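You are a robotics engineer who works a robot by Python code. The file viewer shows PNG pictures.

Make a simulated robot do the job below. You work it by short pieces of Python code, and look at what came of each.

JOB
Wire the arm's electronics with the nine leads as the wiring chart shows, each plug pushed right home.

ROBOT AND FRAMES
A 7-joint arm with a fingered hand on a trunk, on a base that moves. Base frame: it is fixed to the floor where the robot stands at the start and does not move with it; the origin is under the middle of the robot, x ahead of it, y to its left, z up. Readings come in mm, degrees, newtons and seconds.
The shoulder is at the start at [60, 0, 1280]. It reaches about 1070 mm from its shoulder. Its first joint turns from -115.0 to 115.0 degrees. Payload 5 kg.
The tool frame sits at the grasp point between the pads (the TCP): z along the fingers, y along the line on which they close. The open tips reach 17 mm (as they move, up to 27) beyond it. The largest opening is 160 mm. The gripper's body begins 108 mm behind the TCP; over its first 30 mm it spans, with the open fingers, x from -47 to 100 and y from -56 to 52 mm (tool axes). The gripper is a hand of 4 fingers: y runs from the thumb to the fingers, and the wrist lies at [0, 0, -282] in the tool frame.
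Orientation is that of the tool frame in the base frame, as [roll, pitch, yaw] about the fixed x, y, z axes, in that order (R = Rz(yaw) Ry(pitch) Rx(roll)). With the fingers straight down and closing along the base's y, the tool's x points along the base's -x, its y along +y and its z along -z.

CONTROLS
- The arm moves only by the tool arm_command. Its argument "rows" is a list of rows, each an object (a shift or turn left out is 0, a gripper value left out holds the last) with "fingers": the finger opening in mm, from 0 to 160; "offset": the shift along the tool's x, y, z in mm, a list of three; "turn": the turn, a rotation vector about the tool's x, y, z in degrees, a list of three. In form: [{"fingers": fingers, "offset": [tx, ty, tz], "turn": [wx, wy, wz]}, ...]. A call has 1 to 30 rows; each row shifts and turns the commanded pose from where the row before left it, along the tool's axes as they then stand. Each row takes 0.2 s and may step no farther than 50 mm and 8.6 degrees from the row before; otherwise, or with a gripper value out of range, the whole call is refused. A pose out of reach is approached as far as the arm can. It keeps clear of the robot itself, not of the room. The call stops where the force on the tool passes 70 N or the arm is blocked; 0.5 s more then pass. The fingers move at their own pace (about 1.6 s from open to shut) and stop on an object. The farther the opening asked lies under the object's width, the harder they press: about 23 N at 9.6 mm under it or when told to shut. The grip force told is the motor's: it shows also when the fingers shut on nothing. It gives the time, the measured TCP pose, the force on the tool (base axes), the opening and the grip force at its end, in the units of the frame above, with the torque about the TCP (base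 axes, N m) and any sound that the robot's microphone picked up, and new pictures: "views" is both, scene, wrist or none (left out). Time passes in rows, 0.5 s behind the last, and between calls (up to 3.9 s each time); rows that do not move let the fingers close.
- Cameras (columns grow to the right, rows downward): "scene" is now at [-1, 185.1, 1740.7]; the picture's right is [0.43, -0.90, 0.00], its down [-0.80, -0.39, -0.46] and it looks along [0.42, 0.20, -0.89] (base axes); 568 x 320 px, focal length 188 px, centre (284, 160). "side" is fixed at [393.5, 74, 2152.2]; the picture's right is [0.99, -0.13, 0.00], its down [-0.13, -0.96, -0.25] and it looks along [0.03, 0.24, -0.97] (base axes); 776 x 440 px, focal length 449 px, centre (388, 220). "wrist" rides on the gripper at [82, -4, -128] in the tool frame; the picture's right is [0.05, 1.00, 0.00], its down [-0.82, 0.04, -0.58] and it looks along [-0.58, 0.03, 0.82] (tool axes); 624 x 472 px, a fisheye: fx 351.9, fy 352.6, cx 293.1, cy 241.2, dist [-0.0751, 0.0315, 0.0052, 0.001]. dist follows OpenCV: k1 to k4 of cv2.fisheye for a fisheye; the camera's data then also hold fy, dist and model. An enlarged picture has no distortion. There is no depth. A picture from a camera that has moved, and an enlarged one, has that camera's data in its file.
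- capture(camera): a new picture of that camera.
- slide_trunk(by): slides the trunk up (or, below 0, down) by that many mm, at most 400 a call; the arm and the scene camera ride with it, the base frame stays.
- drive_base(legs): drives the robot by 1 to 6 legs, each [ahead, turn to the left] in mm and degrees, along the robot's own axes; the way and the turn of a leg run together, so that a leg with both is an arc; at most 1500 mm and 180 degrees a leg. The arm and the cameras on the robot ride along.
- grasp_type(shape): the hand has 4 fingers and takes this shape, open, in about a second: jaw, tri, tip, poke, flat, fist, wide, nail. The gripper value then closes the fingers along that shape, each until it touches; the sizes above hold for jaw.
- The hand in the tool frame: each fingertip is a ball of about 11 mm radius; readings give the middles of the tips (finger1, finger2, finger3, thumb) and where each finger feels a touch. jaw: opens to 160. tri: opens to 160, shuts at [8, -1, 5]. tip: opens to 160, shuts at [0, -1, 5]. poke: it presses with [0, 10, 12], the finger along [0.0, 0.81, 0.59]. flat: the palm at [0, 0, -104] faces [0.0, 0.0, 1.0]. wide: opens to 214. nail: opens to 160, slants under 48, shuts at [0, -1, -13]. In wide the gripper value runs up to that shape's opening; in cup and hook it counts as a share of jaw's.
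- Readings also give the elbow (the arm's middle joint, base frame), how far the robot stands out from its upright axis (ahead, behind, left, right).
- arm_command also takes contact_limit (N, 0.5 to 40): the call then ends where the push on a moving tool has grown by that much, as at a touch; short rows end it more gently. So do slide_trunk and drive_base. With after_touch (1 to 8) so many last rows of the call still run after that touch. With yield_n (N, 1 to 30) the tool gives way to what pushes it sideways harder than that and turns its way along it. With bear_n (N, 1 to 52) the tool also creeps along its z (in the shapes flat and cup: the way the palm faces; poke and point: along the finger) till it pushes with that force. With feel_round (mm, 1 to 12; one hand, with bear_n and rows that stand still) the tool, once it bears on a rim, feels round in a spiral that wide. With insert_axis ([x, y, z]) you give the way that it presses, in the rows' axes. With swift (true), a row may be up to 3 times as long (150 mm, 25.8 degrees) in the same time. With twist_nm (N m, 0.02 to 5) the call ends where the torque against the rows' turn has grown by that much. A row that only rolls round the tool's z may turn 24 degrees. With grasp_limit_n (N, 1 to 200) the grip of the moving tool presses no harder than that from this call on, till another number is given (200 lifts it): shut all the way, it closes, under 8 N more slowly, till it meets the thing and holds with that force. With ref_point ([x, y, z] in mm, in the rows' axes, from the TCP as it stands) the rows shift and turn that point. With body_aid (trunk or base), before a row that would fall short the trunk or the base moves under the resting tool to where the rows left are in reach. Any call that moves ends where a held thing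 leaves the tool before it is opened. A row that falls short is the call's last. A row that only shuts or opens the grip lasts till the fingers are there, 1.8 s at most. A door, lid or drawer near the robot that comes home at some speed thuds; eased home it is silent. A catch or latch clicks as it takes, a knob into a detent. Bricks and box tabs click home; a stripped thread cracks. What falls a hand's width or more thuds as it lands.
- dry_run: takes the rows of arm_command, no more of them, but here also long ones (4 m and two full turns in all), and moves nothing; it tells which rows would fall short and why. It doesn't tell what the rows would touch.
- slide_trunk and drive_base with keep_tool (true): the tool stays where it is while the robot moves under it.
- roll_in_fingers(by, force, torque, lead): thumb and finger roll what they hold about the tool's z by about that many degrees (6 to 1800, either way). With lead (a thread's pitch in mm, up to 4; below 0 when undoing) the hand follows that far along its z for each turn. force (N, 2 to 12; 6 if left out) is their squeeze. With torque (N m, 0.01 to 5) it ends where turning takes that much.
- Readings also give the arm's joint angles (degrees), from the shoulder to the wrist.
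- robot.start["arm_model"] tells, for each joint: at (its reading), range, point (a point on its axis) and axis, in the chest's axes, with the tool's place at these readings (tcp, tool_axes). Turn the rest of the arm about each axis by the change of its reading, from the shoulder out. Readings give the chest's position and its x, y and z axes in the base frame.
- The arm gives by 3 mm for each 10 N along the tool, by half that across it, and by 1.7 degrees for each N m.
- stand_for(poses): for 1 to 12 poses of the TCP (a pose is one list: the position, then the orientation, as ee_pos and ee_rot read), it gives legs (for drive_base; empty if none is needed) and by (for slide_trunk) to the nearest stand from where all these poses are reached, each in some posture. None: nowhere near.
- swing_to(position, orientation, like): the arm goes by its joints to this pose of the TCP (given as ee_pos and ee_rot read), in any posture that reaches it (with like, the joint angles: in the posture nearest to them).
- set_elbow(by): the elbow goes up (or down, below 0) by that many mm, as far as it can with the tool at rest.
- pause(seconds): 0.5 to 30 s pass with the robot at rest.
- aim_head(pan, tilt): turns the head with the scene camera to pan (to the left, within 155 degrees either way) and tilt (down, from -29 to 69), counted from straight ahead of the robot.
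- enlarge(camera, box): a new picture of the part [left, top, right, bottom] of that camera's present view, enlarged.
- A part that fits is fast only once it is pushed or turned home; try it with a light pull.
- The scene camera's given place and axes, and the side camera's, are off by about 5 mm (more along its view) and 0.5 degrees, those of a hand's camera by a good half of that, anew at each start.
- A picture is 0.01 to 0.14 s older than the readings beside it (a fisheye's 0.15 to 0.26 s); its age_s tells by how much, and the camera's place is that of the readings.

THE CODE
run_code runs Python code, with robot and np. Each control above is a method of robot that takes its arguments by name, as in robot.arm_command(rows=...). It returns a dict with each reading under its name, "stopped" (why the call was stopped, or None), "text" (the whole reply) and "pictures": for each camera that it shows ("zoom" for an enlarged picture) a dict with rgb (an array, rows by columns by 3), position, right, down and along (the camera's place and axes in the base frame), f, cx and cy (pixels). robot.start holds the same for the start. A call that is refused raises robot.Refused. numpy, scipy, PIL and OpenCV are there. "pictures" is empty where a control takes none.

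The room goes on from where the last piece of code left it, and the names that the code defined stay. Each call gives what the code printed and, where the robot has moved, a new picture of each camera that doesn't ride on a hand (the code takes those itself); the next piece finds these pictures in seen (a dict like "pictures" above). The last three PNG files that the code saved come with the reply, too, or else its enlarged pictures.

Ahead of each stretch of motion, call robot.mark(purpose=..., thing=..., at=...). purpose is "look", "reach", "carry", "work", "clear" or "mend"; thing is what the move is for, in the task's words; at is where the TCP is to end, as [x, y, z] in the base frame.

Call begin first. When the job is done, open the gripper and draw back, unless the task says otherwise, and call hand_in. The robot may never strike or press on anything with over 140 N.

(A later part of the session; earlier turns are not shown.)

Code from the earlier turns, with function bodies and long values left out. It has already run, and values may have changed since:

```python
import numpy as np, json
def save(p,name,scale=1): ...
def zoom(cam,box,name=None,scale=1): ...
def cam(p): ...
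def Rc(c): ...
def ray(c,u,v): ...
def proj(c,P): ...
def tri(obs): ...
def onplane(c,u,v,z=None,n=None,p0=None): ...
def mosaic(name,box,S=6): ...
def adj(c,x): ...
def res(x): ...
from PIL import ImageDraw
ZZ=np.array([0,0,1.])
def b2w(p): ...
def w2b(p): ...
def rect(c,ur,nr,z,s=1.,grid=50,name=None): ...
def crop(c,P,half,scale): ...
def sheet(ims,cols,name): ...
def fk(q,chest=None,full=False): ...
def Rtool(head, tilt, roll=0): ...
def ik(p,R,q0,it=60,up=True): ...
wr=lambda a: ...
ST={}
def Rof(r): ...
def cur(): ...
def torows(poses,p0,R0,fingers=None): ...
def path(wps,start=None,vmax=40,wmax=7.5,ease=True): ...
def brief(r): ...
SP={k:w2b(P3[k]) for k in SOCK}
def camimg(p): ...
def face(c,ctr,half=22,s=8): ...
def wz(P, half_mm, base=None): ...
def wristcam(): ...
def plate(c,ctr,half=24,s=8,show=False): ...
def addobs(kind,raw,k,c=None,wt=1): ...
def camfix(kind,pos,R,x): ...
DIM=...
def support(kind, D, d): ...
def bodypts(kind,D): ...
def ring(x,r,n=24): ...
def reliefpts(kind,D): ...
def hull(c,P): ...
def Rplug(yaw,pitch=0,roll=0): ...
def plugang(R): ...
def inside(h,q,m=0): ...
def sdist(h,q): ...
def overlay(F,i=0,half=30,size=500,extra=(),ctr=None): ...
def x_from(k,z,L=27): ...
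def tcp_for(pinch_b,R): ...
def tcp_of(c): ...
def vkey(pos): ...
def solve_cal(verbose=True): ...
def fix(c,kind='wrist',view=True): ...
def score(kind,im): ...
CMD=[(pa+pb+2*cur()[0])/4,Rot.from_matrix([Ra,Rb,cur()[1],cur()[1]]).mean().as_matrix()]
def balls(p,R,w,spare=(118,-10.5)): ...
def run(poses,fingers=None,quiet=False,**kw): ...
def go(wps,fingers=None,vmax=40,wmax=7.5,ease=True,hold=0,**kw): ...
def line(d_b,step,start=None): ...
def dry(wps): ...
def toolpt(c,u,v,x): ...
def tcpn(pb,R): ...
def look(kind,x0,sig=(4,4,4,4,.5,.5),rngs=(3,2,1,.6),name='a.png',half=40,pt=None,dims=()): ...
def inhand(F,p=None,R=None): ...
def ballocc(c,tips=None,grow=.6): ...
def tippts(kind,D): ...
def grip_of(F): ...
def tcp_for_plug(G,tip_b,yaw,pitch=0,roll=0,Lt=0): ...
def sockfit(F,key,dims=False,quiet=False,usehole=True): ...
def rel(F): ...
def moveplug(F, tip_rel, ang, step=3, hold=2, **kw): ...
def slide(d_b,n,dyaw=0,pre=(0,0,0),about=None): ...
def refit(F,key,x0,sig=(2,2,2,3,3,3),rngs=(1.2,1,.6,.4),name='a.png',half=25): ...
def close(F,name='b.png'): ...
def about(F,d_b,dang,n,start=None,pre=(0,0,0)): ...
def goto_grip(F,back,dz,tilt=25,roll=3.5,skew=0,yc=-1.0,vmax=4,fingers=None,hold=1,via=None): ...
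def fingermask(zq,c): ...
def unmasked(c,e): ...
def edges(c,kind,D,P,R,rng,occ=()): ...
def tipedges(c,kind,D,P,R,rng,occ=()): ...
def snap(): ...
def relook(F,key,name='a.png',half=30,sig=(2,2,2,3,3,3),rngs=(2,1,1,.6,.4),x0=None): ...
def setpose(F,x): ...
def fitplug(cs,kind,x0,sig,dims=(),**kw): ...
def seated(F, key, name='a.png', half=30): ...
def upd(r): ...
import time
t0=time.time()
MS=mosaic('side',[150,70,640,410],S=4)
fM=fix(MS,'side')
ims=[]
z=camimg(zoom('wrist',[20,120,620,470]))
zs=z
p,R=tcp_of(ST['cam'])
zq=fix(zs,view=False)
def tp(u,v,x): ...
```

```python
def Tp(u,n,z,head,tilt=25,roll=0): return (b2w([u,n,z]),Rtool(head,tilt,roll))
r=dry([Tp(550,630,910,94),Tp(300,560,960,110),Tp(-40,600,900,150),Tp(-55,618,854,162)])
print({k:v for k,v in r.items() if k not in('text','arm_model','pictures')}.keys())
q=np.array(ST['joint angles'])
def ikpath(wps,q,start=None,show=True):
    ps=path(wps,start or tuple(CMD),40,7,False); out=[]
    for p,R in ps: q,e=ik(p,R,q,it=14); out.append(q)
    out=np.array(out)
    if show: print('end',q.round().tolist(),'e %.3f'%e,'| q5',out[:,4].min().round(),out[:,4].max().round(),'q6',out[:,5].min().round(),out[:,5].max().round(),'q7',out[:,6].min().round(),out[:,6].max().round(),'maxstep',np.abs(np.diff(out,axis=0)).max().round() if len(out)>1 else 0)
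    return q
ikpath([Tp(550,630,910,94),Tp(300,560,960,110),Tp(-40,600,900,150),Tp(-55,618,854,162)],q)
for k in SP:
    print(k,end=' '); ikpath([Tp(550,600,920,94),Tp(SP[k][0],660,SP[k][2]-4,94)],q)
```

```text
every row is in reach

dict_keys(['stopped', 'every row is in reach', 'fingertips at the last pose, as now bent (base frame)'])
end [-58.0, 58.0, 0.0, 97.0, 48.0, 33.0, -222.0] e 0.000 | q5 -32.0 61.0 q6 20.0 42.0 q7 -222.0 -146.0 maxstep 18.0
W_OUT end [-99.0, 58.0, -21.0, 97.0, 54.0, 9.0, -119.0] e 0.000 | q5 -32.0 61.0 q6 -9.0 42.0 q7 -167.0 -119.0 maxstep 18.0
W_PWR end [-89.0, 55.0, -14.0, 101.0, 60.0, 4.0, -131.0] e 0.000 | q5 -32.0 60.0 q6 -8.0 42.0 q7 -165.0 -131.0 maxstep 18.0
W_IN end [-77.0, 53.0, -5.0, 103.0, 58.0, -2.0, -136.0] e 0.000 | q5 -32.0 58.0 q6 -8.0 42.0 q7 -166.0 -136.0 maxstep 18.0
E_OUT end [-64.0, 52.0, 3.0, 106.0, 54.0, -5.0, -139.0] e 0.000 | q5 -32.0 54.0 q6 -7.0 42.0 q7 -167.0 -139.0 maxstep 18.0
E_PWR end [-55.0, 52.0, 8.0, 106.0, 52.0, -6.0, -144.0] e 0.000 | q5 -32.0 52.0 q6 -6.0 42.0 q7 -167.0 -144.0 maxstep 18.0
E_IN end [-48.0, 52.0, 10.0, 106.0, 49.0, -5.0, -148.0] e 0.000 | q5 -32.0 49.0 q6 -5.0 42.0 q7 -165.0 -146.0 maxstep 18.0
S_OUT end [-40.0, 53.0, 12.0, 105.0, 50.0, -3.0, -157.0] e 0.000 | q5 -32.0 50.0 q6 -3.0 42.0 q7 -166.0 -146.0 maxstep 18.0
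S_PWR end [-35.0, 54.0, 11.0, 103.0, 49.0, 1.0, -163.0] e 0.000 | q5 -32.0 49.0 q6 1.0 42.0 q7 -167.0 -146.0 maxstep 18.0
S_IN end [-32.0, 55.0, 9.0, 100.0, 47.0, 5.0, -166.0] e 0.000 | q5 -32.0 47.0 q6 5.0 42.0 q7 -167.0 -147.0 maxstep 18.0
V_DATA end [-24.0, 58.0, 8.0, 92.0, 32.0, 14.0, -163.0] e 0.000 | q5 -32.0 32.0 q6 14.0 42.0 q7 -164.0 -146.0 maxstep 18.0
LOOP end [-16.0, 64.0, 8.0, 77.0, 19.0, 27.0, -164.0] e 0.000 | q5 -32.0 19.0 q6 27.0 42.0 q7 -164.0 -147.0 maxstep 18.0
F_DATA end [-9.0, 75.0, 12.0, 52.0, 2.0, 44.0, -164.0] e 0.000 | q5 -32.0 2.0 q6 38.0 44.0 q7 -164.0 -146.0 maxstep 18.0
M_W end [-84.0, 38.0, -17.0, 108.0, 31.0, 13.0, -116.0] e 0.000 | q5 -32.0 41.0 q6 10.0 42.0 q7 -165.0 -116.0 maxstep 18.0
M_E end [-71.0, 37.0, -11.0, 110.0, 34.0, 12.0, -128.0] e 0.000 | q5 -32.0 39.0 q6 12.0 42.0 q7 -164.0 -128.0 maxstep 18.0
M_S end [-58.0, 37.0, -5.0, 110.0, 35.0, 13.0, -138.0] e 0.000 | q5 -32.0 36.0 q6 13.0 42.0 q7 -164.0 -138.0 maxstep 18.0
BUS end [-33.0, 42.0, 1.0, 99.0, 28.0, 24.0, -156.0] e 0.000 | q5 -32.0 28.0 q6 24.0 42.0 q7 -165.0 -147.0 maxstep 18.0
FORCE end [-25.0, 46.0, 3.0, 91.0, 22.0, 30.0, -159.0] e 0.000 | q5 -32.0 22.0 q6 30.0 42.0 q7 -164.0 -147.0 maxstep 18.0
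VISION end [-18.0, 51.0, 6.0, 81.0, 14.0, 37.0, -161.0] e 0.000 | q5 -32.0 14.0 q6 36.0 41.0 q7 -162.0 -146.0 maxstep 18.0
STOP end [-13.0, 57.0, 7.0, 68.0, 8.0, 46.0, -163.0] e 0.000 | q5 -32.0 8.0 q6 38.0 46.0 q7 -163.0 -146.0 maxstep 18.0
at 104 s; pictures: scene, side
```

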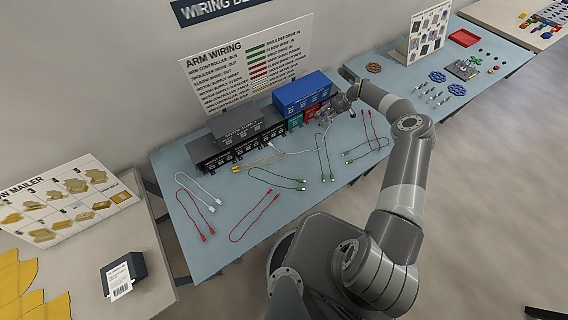

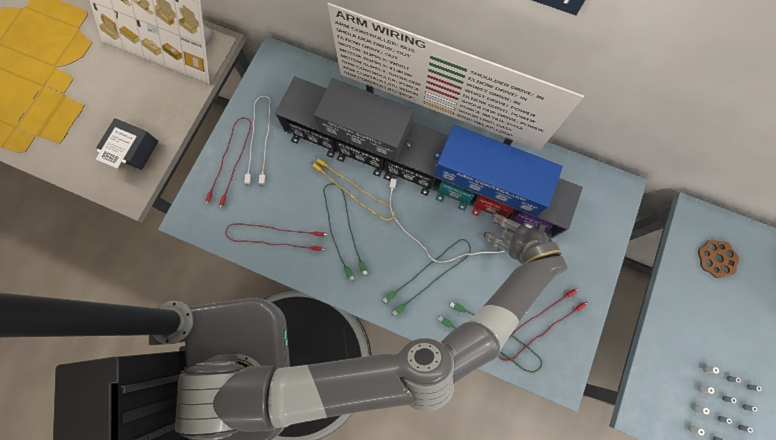

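```python
def mk(purpose,thing,p): robot.mark(purpose=purpose,thing=thing,at=[float(v) for v in p])
p,R=CMD; pb=w2b(p)
w=[(b2w(pb+[0,-6,14]),R)]
mk('clear','white lead plug in FORCE METER DATA',w[0][0])
r=run([(p,R),(p+b2w([0,-2,4]),R),(p+b2w([-2,-12,18]),R)],fingers=22,quiet=True,grasp_limit_n=200)
w=[Tp(480,605,935,98,25,2),Tp(150,590,940,120,25,3.5),Tp(-50,606,905,138,25,3.5),Tp(-70,612,878,140,25,3.5)]
mk('reach','yellow lead plug',w[-1][0])
r=go(w,fingers=22,vmax=45,hold=2)
c=snap(); save(c,'b.png',1.6)
z=wz(b2w([-80,635,857]),45,c); save(z,'a.png',1.5)
```

```text
t 109.9 unz [-69.2 613.5 875.8] F(unz) [-0.7 -0.3  0.8] w 23.2 ff 0.1 q [-27, 66, 44, 104, -68, 20, -97] 
    mean force: [0.18, 0.52, -0.1]
    fingertips: [[29.8, 124.7, -14.8], [-0.4, 22.3, -11.3], [-30.2, 124.2, -13.5], [-0.7, -24.0, -14.4]]
    joints allow a turn about the tool's z of: [360.0, -80.0]
    err [ 0.8  1.5 -2.2] [-0.19 -0.3  -0.27] rows 18 M [-0.03 -0.02  0.02]
at 110 s; pictures: scene, side, b.png, a.png
```

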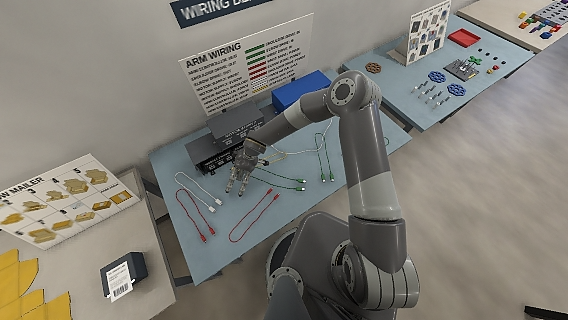

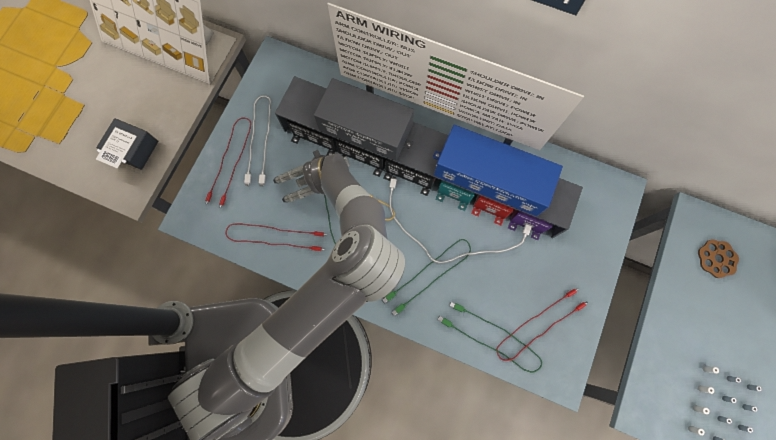

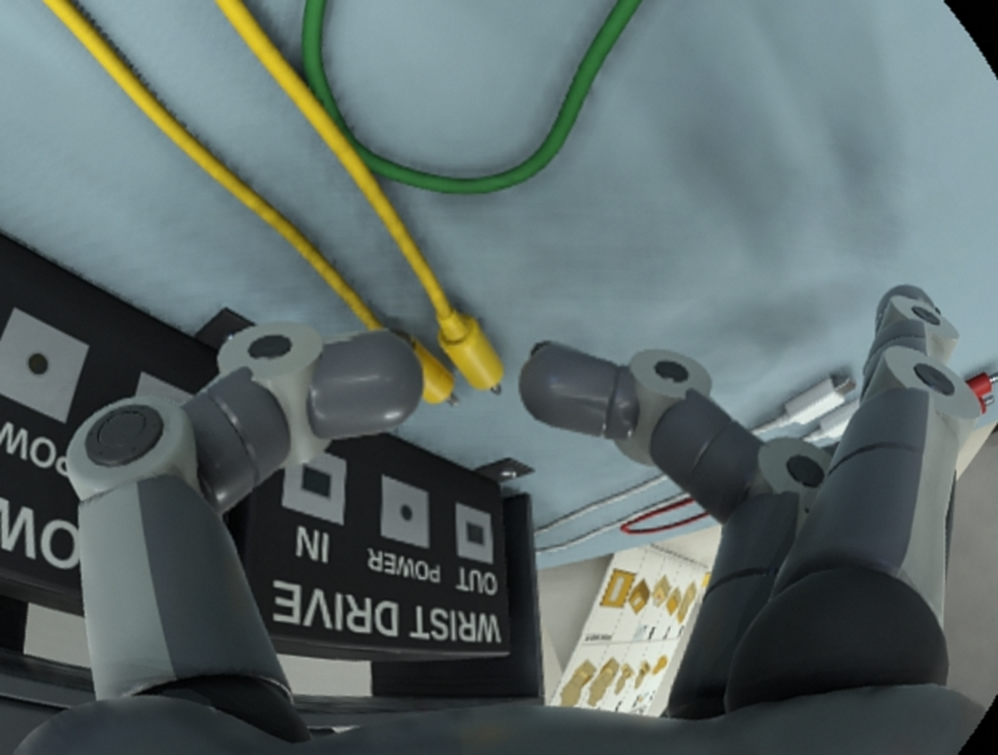

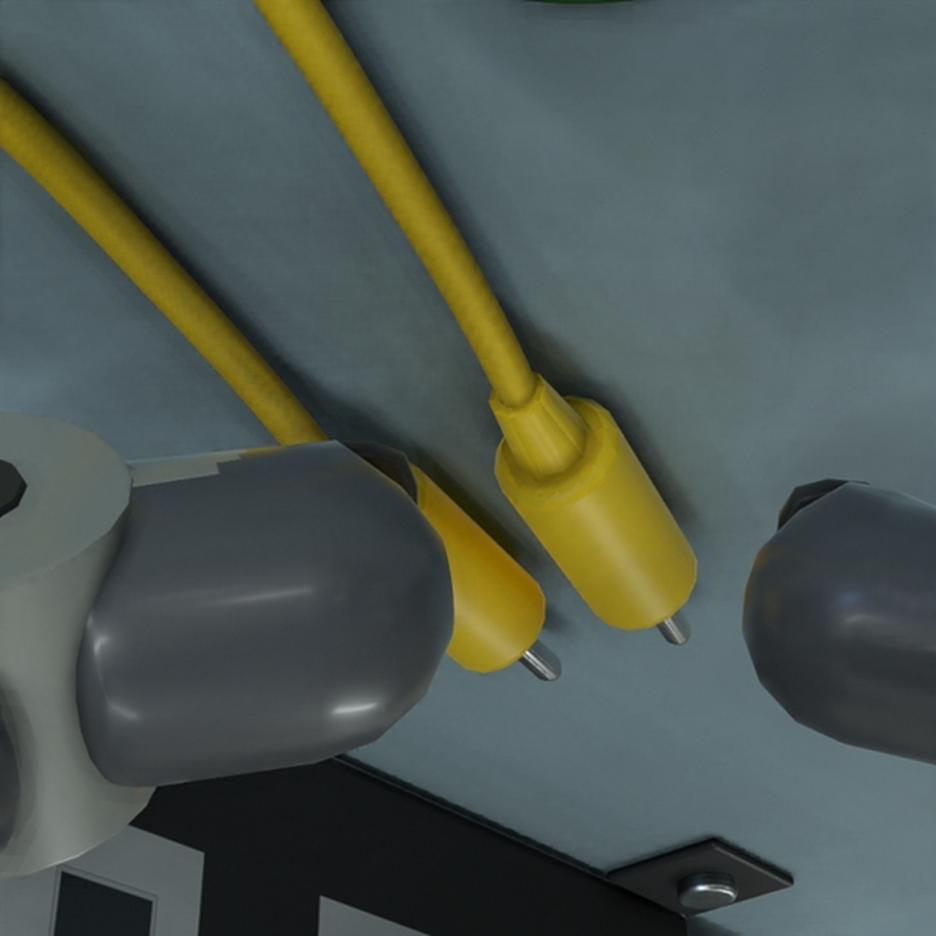

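```python
F=look('Y',[-107.6,635.8,857.2,162,0,0],sig=(4,4,.5,4,.5,.01),pt=cur()[1].T@(b2w([-85,632,857])-cur()[0]),dims=('L','W','Lt'))
I=rect(fix(ST['cam'],view=False),(-130,0),(570,680),855,7,10); d=ImageDraw.Draw(I)
def mark_pts(I,pts,ur,nr,s,col=(255,0,255),r=3):
    d=ImageDraw.Draw(I)
    for u,n in pts: x,y=(u-ur[0])*s,(nr[1]-n)*s; d.ellipse([x-r,y-r,x+r,y+r],outline=col)
mark_pts(I,[(-53,628.5)],(-130,0),(570,680),7,r=9*7); I.save('b.png')
```

```text
Y fit [-107.21  635.48  857.26  162.66    0.18    0.     28.21   13.28   13.  ] sd [0.66 0.45 0.48 0.24 0.41 0.01 0.27 0.08 2.  ] n 149 med 0.4
tcp cam [-70.6 615.5 875.4] front in tool [-29.4   7.4  33.9] axis in tool [-0.83   0.389  0.401]
at 110 s; pictures: a.png, b.png
```

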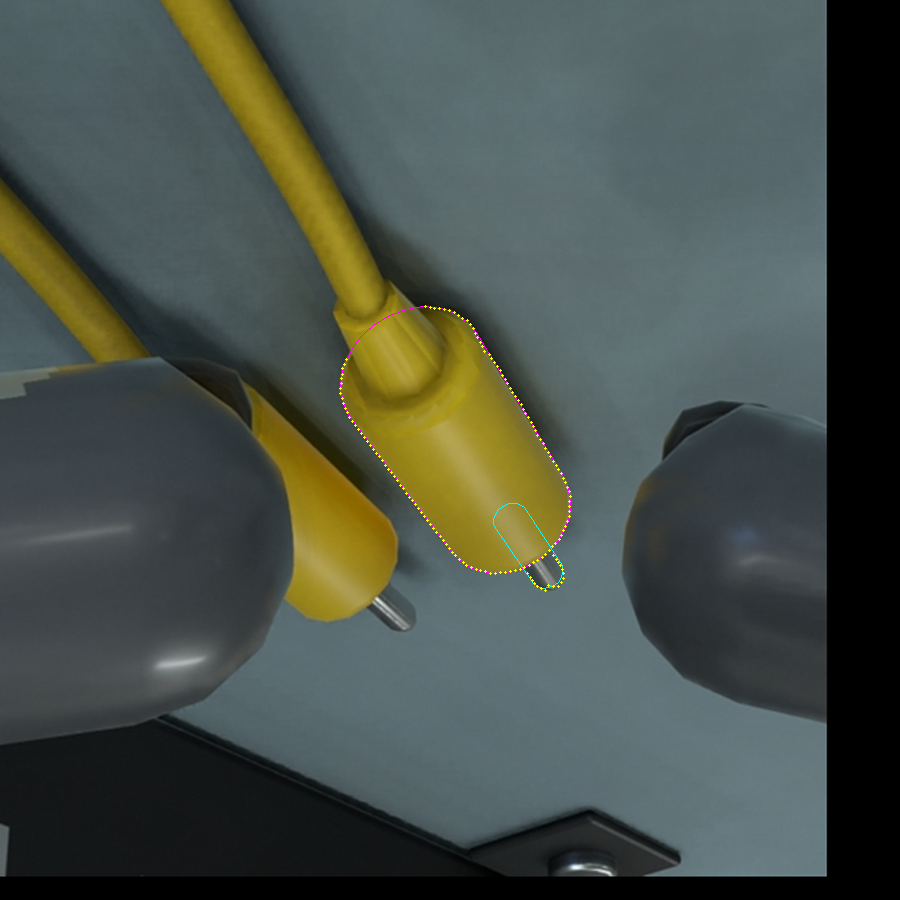

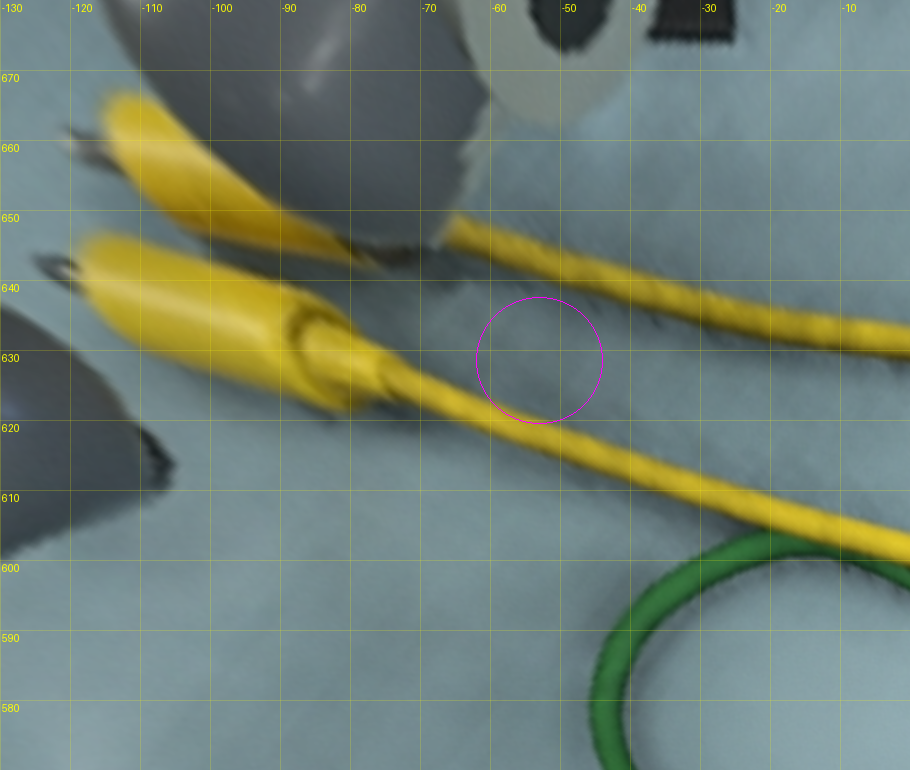

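```python
DIM['Y'].update(W=13.1,H=13.1,L=28.0)
p,R=F['tcp']; Rg=Rtool(140,25,3.5); th=Rg@np.array([-0.7,-24,-14.4])
t1=b2w([-54.5,630,0])-th; t1[2]=855.0
t2=b2w([-69,617,0])-th; t2[2]=855.0
off=CMD[0]-p; off[2]=CMD[0][2]-(p[2]+cur()[0][2])/2
print(w2b(t1),w2b(t2),w2b(off))
mk('reach','yellow lead plug',t2)
ps=path([(t1+off+ZZ*9,Rg),(t1+off,Rg)],tuple(CMD),5,3,False)
r=run(ps,contact_limit=4)
c=snap(); z=wz(b2w([-75,630,857]),45,c); save(z,'a.png',1.5)
```

```text
[-74.59779661 614.52907657 855.        ] [-89.09779661 601.52907657 855.        ] [ 0.60409906 -3.54254904  2.38699678]
t 111.4 unz [-74.8 613.4 855.9] F(unz) [ 0.9  0.1 -1.1] w 23.2 ff 0.0 q [-29, 67, 41, 104, -69, 18, -95] 
    fingertips: [[29.8, 124.7, -14.8], [-0.4, 22.3, -11.3], [-30.2, 124.2, -13.5], [-0.7, -24.0, -14.4]]
    joints allow a turn about the tool's z of: [360.0, -80.0]
    err [-0.8  2.4 -1.5] [-0.19 -0.3  -0.27] rows 5 M [0.   0.   0.01]
at 111 s; pictures: scene, side, a.png
```

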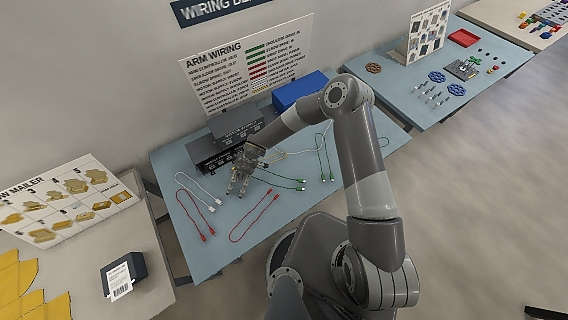

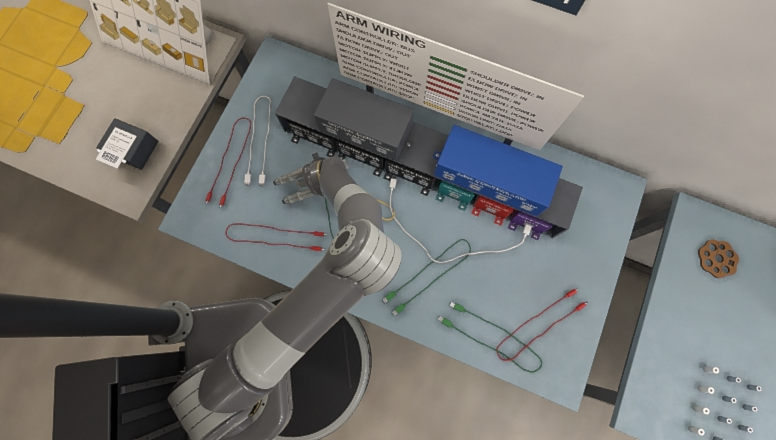

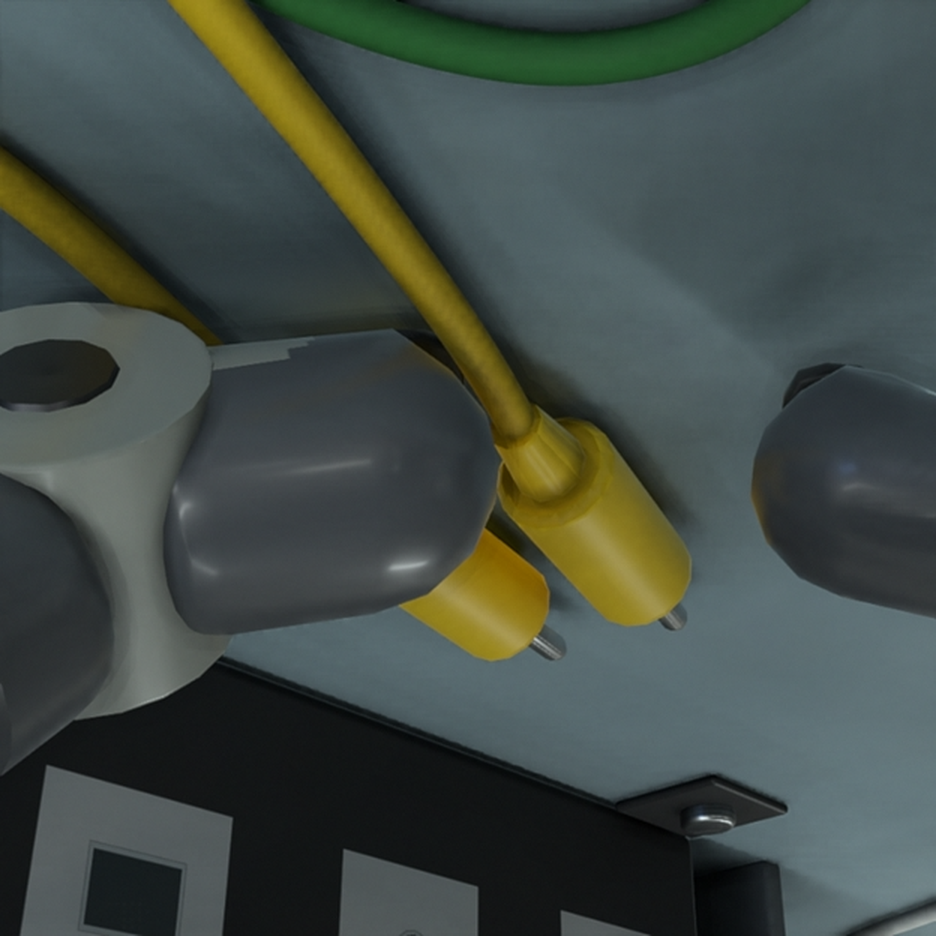

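```python
p0,R0=CMD
mk('reach','yellow lead plug',p0+b2w([-14,-14,-1]))
ps=path([(p0+b2w([-3,-9,-1]),R0),(p0+b2w([-13,-15,-1]),R0)],tuple(CMD),4,3,False); ps+=[ps[-1]]
r=run(ps,contact_limit=7)
c=snap(); z=wz(b2w([-85,615,857]),45,c); save(z,'a.png',1.5)
rect(fix(c,view=False),(-140,0),(570,680),857,6,10,'b.png')
```

```text
t 113.0 unz [-89.5 598.3 855.3] F(unz) [ 1.   1.  -0.3] w 23.1 ff 0.0 q [-32, 64, 38, 106, -70, 13, -88] 
    fingertips: [[29.8, 124.7, -14.8], [-0.4, 22.3, -11.3], [-30.2, 124.2, -13.5], [-0.7, -24.0, -14.4]]
    joints allow a turn about the tool's z of: [360.0, -90.0]
    err [-2.5  2.4 -1.1] [-0.19 -0.3  -0.37] rows 7 M [ 0.01  0.02 -0.03]
at 113 s; pictures: scene, side, a.png, b.png
```

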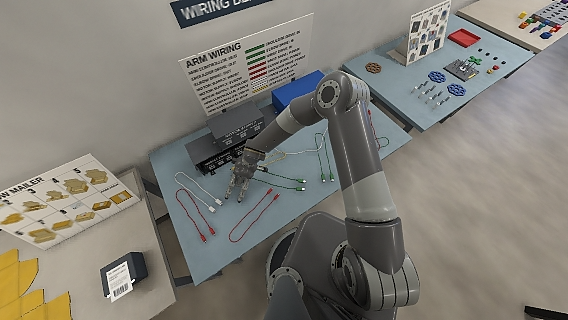

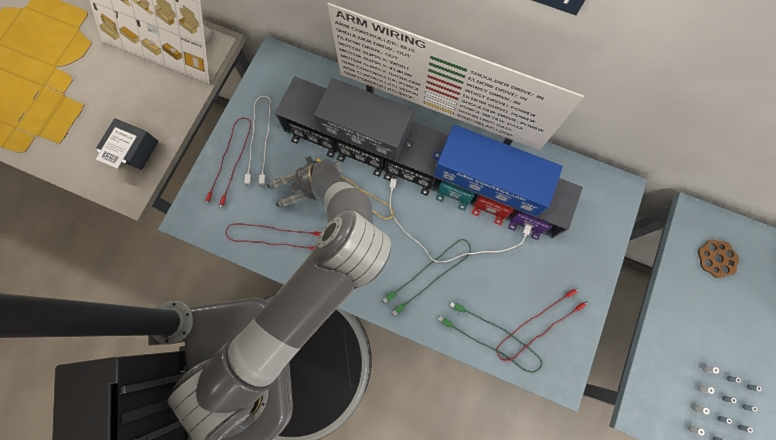

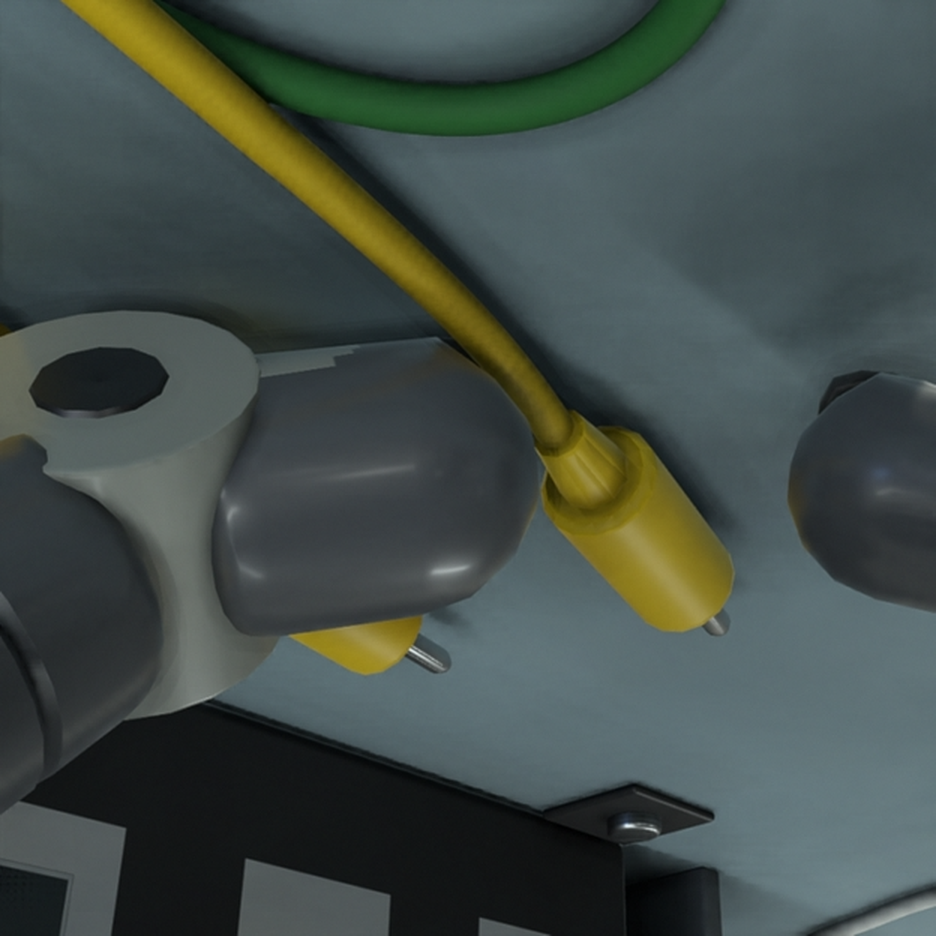

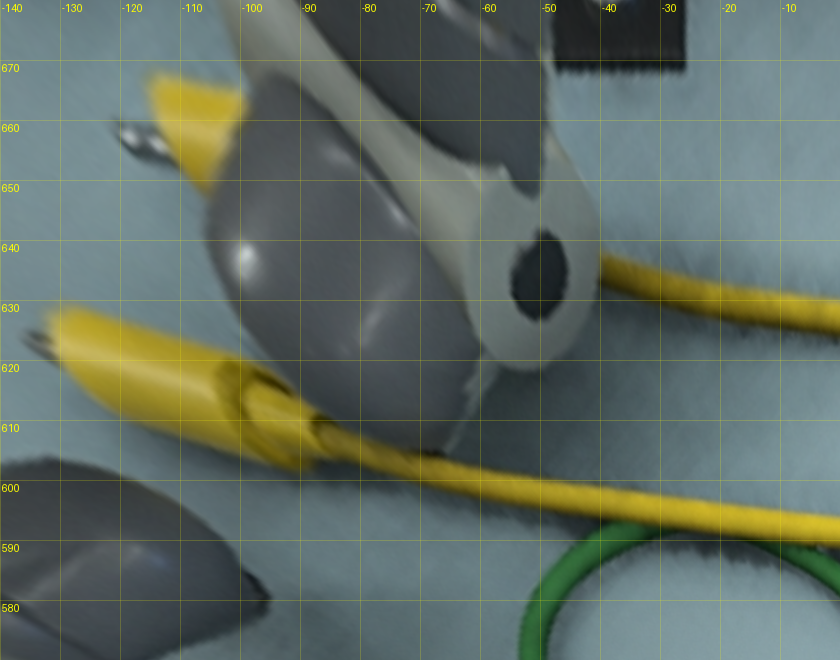

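```python
p0,R0=CMD; TH=np.array([-0.7,-24,-14.4]); a=p0+R0@TH
R1=Rtool(165,25,3.5); p1=a+b2w([-6,-33,0])-R1@TH; p1[2]=p0[2]
mk('reach','yellow lead plug',p1)
ps=path([(p1,R1)],tuple(CMD),7,4,True); ps+=[ps[-1]]
r=run(ps,contact_limit=7)
c=snap(); z=wz(cur()[0]+b2w([-10,10,2]),45,c); save(z,'a.png',1.5)
rect(fix(c,view=False),(-150,0),(540,680),857,6,10,'b.png')
```

```text
t 115.4 unz [-84.8 557.8 853.8] F(unz) [-0.1 -0.8 -0.2] w 22.9 ff 0.0 q [-20, 74, 52, 105, -69, 33, -133] 
    fingertips: [[29.8, 124.7, -14.8], [-0.4, 22.3, -11.3], [-30.2, 124.2, -13.5], [-0.7, -24.0, -14.4]]
    joints allow a turn about the tool's z of: [360.0, -40.0]
    err [-0.2  1.9 -2.6] [-0.11 -0.23 -0.13] rows 9 M [ 0.02 -0.02 -0.04]
at 115 s; pictures: scene, side, a.png, b.png
```

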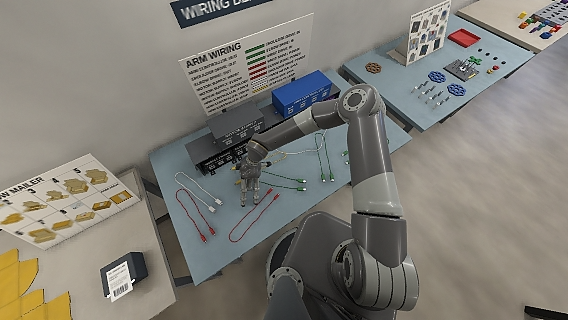

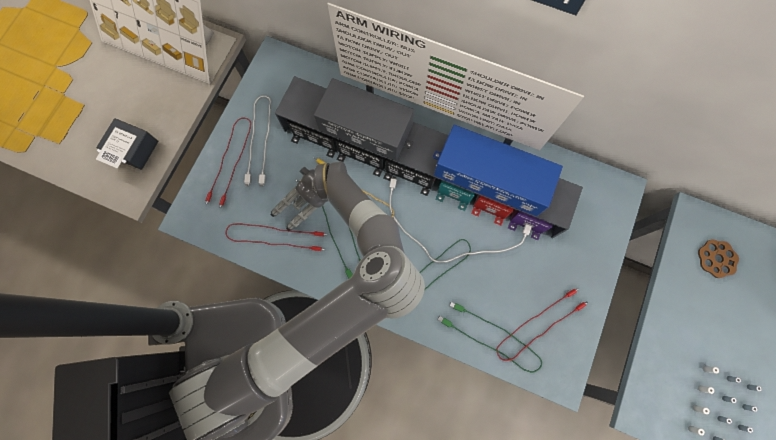

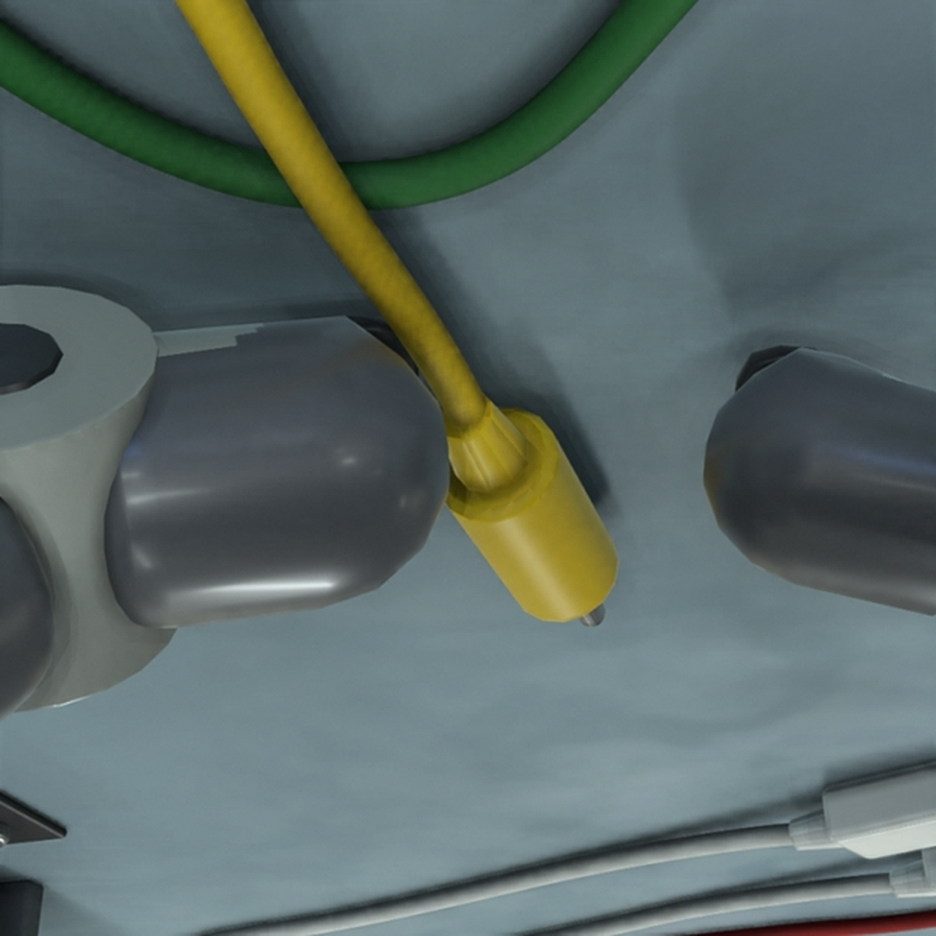

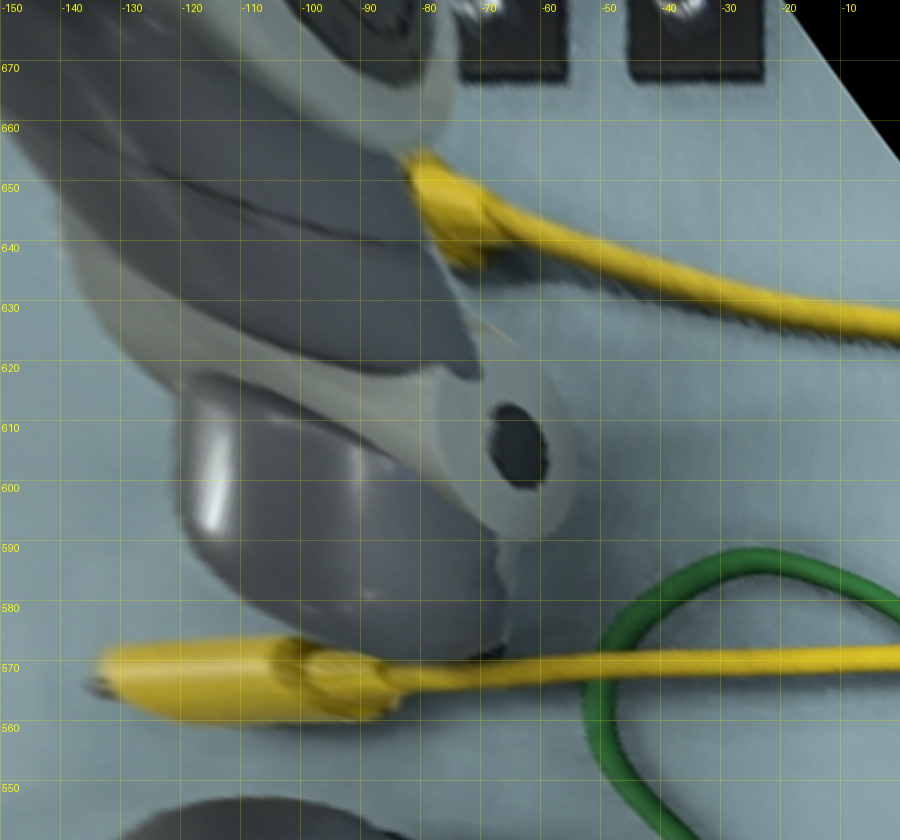

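```python
F=look('Y',[-121,566.5,857.8,180,-3,0],sig=(4,4,.4,4,3,.01),pt=cur()[1].T@(b2w([-100,566,857])-cur()[0]))
p,R=F['tcp']; print(w2b(CMD[0]),w2b(cur()[0]))
```

```text
Y fit [-120.44  565.57  857.03  182.53   -0.2     0.  ] sd [0.45 0.09 0.2  0.21 0.32 0.01] n 126 med 0.41
tcp cam [-84.9 557.5 854.2] front in tool [-34.2   1.6  12.8] axis in tool [-0.856  0.301  0.419]
[-84.57239574 555.94233672 856.38699678] [-84.78456682 557.84122045 853.8       ]
at 115 s; pictures: a.png
```

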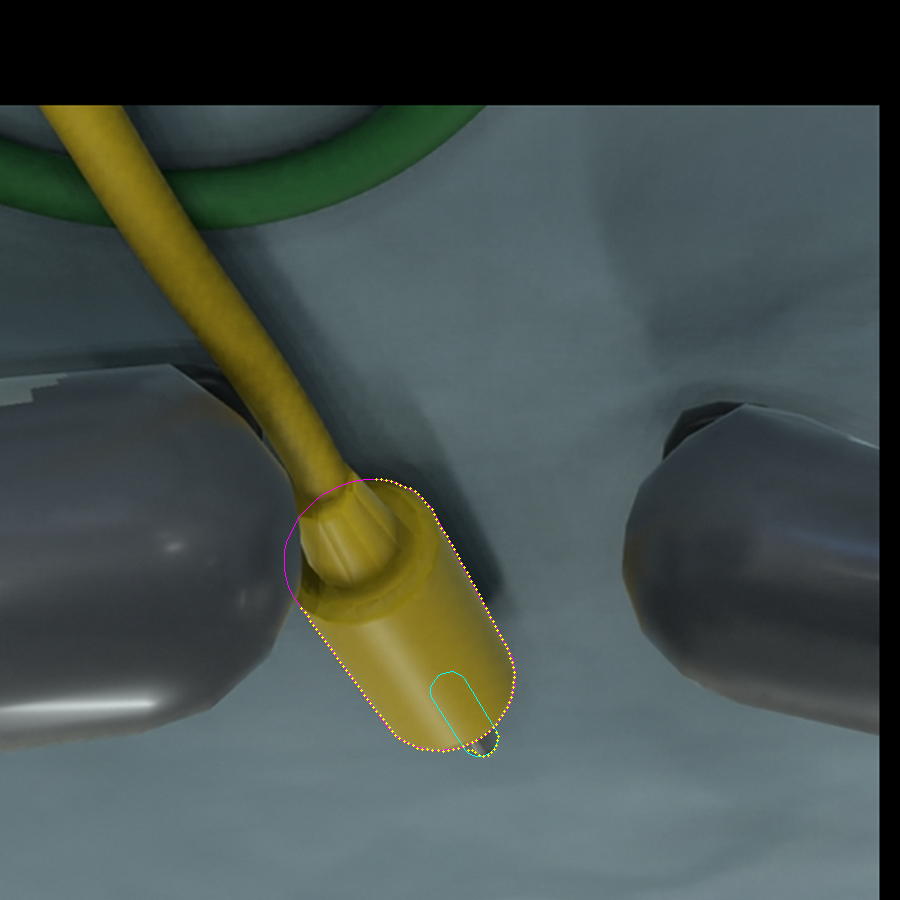

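```python
def grip_pose(F,back,tilt=25,roll=3.5,skew=0,yc=-1.0,z=854.0):
    p,R=F['tcp']; Rg=Rtool(F['x'][3]+skew,tilt,roll); t=F['P']-back*F['R'][:,0]-Rg[:,1]*yc; t[2]=z
    off=CMD[0]-p; off[2]=CMD[0][2]-(p[2]+cur()[0][2])/2
    return t+off,Rg
t,Rg=grip_pose(F,21,skew=1,z=854.2)
mk('reach','yellow lead plug',t)
via=(CMD[0]+(t-CMD[0])*np.array([1,1,1])*0.3+b2w([0,5.5,1]),Rtool(175,25,3.5))
r=go([via,(t,Rg)],vmax=5,wmax=4,hold=1)
F=look('Y',F['x'],sig=(3,3,.4,4,2,.01))
```

```text
t 117.2 unz [-100.1  566.9  853.8] F(unz) [-0.4 -0.  -0.4] w 22.9 ff 0.1 q [-22, 80, 56, 95, -66, 49, -162] 
    fingertips: [[29.8, 124.7, -14.8], [-0.4, 22.3, -11.3], [-30.2, 124.2, -13.5], [-0.7, -24.0, -14.4]]
    joints allow a turn about the tool's z of: [360.0, -10.0]
    err [-1.   2.9 -2.8] [ 0.06 -0.15 -0.  ] rows 7 M [-0.01  0.03  0.  ]
Y fit [-120.81  567.76  856.97  183.29   -1.36   -0.  ] sd [0.37 0.06 0.18 0.13 0.31 0.01] n 139 med 0.32
tcp cam [-99.8 567.2 853.6] front in tool [-20.4  -1.7   5.7] axis in tool [-0.897 -0.008  0.442]
at 117 s; pictures: scene, side, a.png
```

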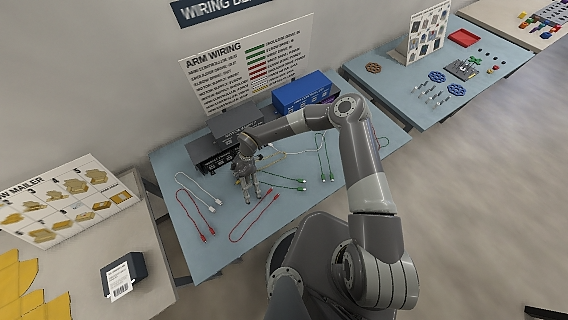

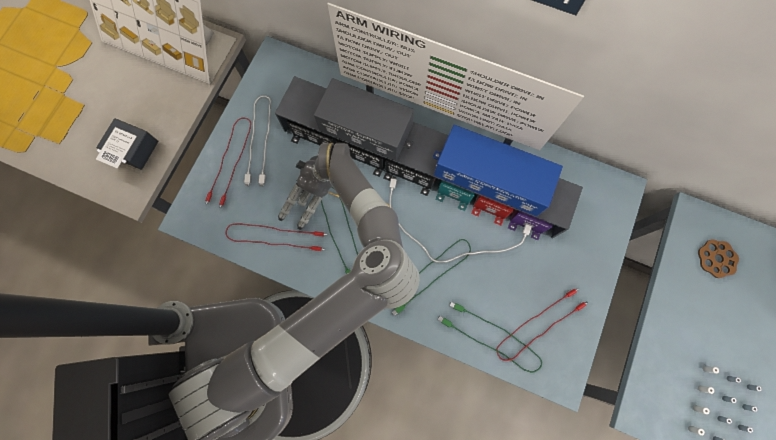

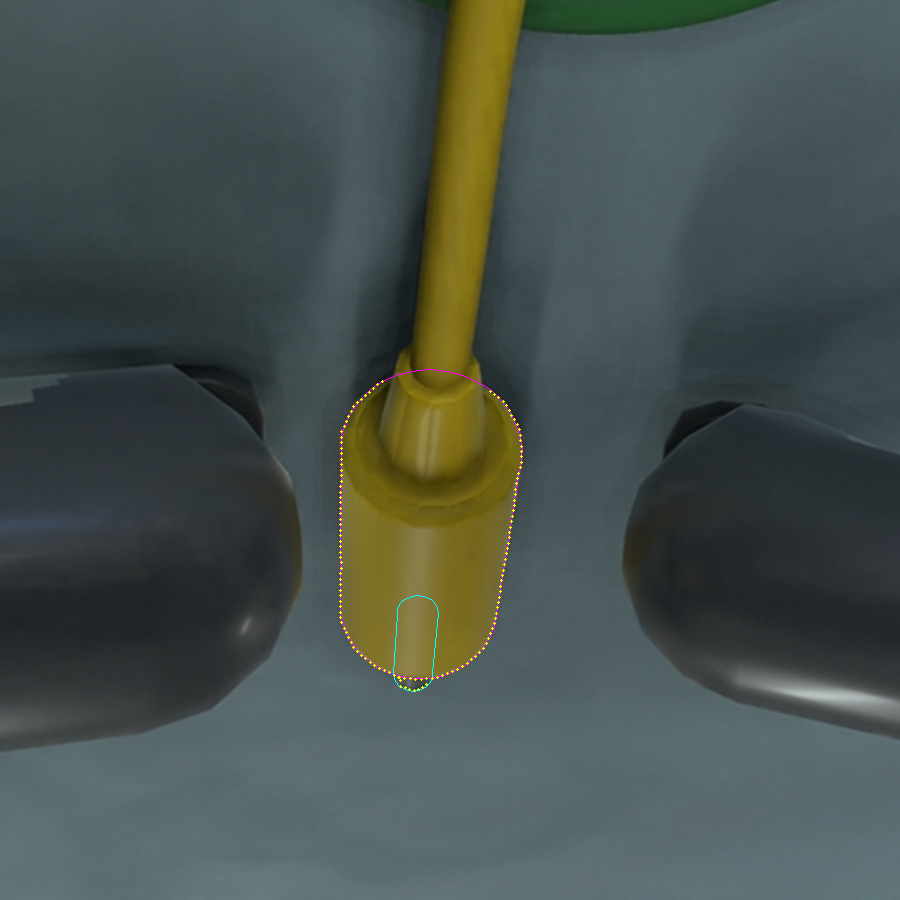

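```python
p0,R0=CMD
mk('reach','yellow lead plug',p0)
q=(p0-R0[:,1]*1.5,R0)
r=run([q,q,q],fingers=0,grasp_limit_n=8)
r=run([q],fingers=0)
F=relook(F,None,x0=F['x'],sig=(2,2,.7,3,3,.01))
```

```text
t 118.3 unz [-99.7 568.3 854. ] F(unz) [ 0.4 -0.5  1. ] w 6.0 ff 3.4 q [-22, 80, 56, 95, -66, 49, -162] 
    mean force: [0.0, -0.24, 0.14]
    fingertips: [[29.8, 124.7, -14.8], [-0.7, 12.9, -11.0], [-30.2, 124.2, -13.5], [-0.3, -15.7, -14.8]]
    touch: [-, [2.3, 4.8, -7.1], -, [1.4, -5.9, -6.2]]
    joints allow a turn about the tool's z of: [360.0, -10.0]
    err [-0.5  2.8 -2.5] [ 0.06 -0.15 -0.  ] rows 3 M [-0.01 -0.01  0.01]
t 119.0 unz [-99.8 567.3 855.5] F(unz) [ 0.1 -1.7  2.1] w 6.1 ff 7.8 q [-22, 80, 56, 95, -66, 50, -162] 
    mean force: [-0.09, -0.9, 1.1]
    fingertips: [[30.1, 119.0, -10.4], [0.3, 13.0, -11.9], [-29.7, 111.8, -5.9], [0.4, -16.9, -13.5]]
    touch: [[34.2, 118.0, -1.9], [-1.1, 4.6, -4.2], -, [-0.7, -8.3, -4.0]]
    joints allow a turn about the tool's z of: [360.0, -10.0]
    err [-0.6  1.8 -1. ] [-0.48 -0.17 -0.05] rows 1 M [-0.27 -0.1   0.01]
Y fit [-122.4   566.96  857.67  183.29    0.19   -0.     11.11] sd [0.82 0.12 0.38 0.28 0.55 0.01 0.47] n 44 med 0.34
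front in tool [-20.9  -0.9   7. ] axis in tool [-0.909 -0.005  0.418]
at 119 s; pictures: scene, side, a.png
```

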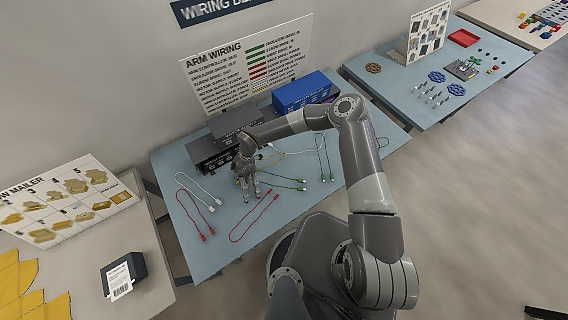

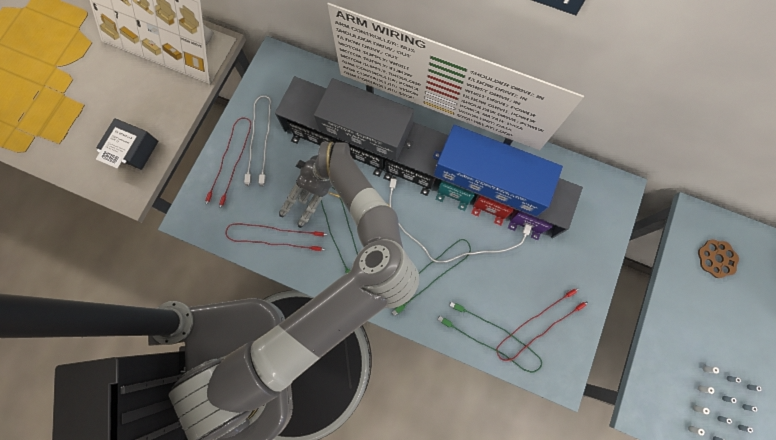

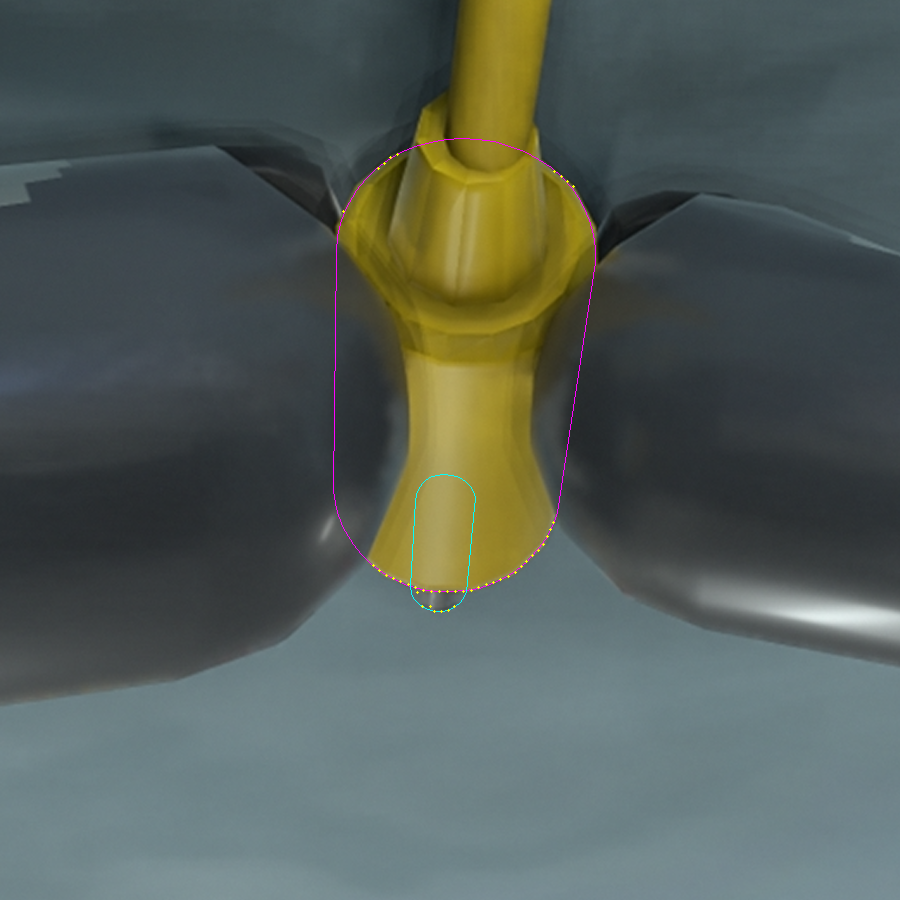

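```python
p0,R0=CMD
mk('carry','yellow lead plug to STOP RELAY LOOP',p0+ZZ*24)
r=run(line([0,0,10],5),fingers=0,quiet=True)
r=run(line([2,-2,14],5)+[(p0+b2w([2,-2,24]),R0)],fingers=0,grasp_limit_n=15)
F=relook(F,None,sig=(2,2,2,3,4,.01))
```

```text
t 120.8 unz [-100.3  566.1  878.2] F(unz) [ 0.4 -0.2 -0.5] w 4.0 ff 7.2 q [-21, 78, 58, 97, -65, 50, -161] 
    fingertips: [[30.7, 95.8, 3.7], [-0.2, 12.3, -11.3], [-29.9, 95.5, 4.3], [0.5, -15.8, -13.9]]
    touch: [-, [-1.2, 5.6, -4.6], -, [-0.7, -6.8, -3.5]]
    joints allow a turn about the tool's z of: [360.0, -10.0]
    err [-3.1  2.6 -2.3] [ 0.06 -0.15 -0.1 ] rows 4 M [ 0.04 -0.    0.01]
Y fit [-120.89  564.16  881.77 -176.95    0.18   -0.38   11.55] sd [1.37 0.17 0.62 0.2  1.04 0.01 0.57] n 59 med 0.43
front in tool [-20.2  -0.7   6.2] axis in tool [-0.909 -0.009  0.417]
at 121 s; pictures: scene, side, a.png
```

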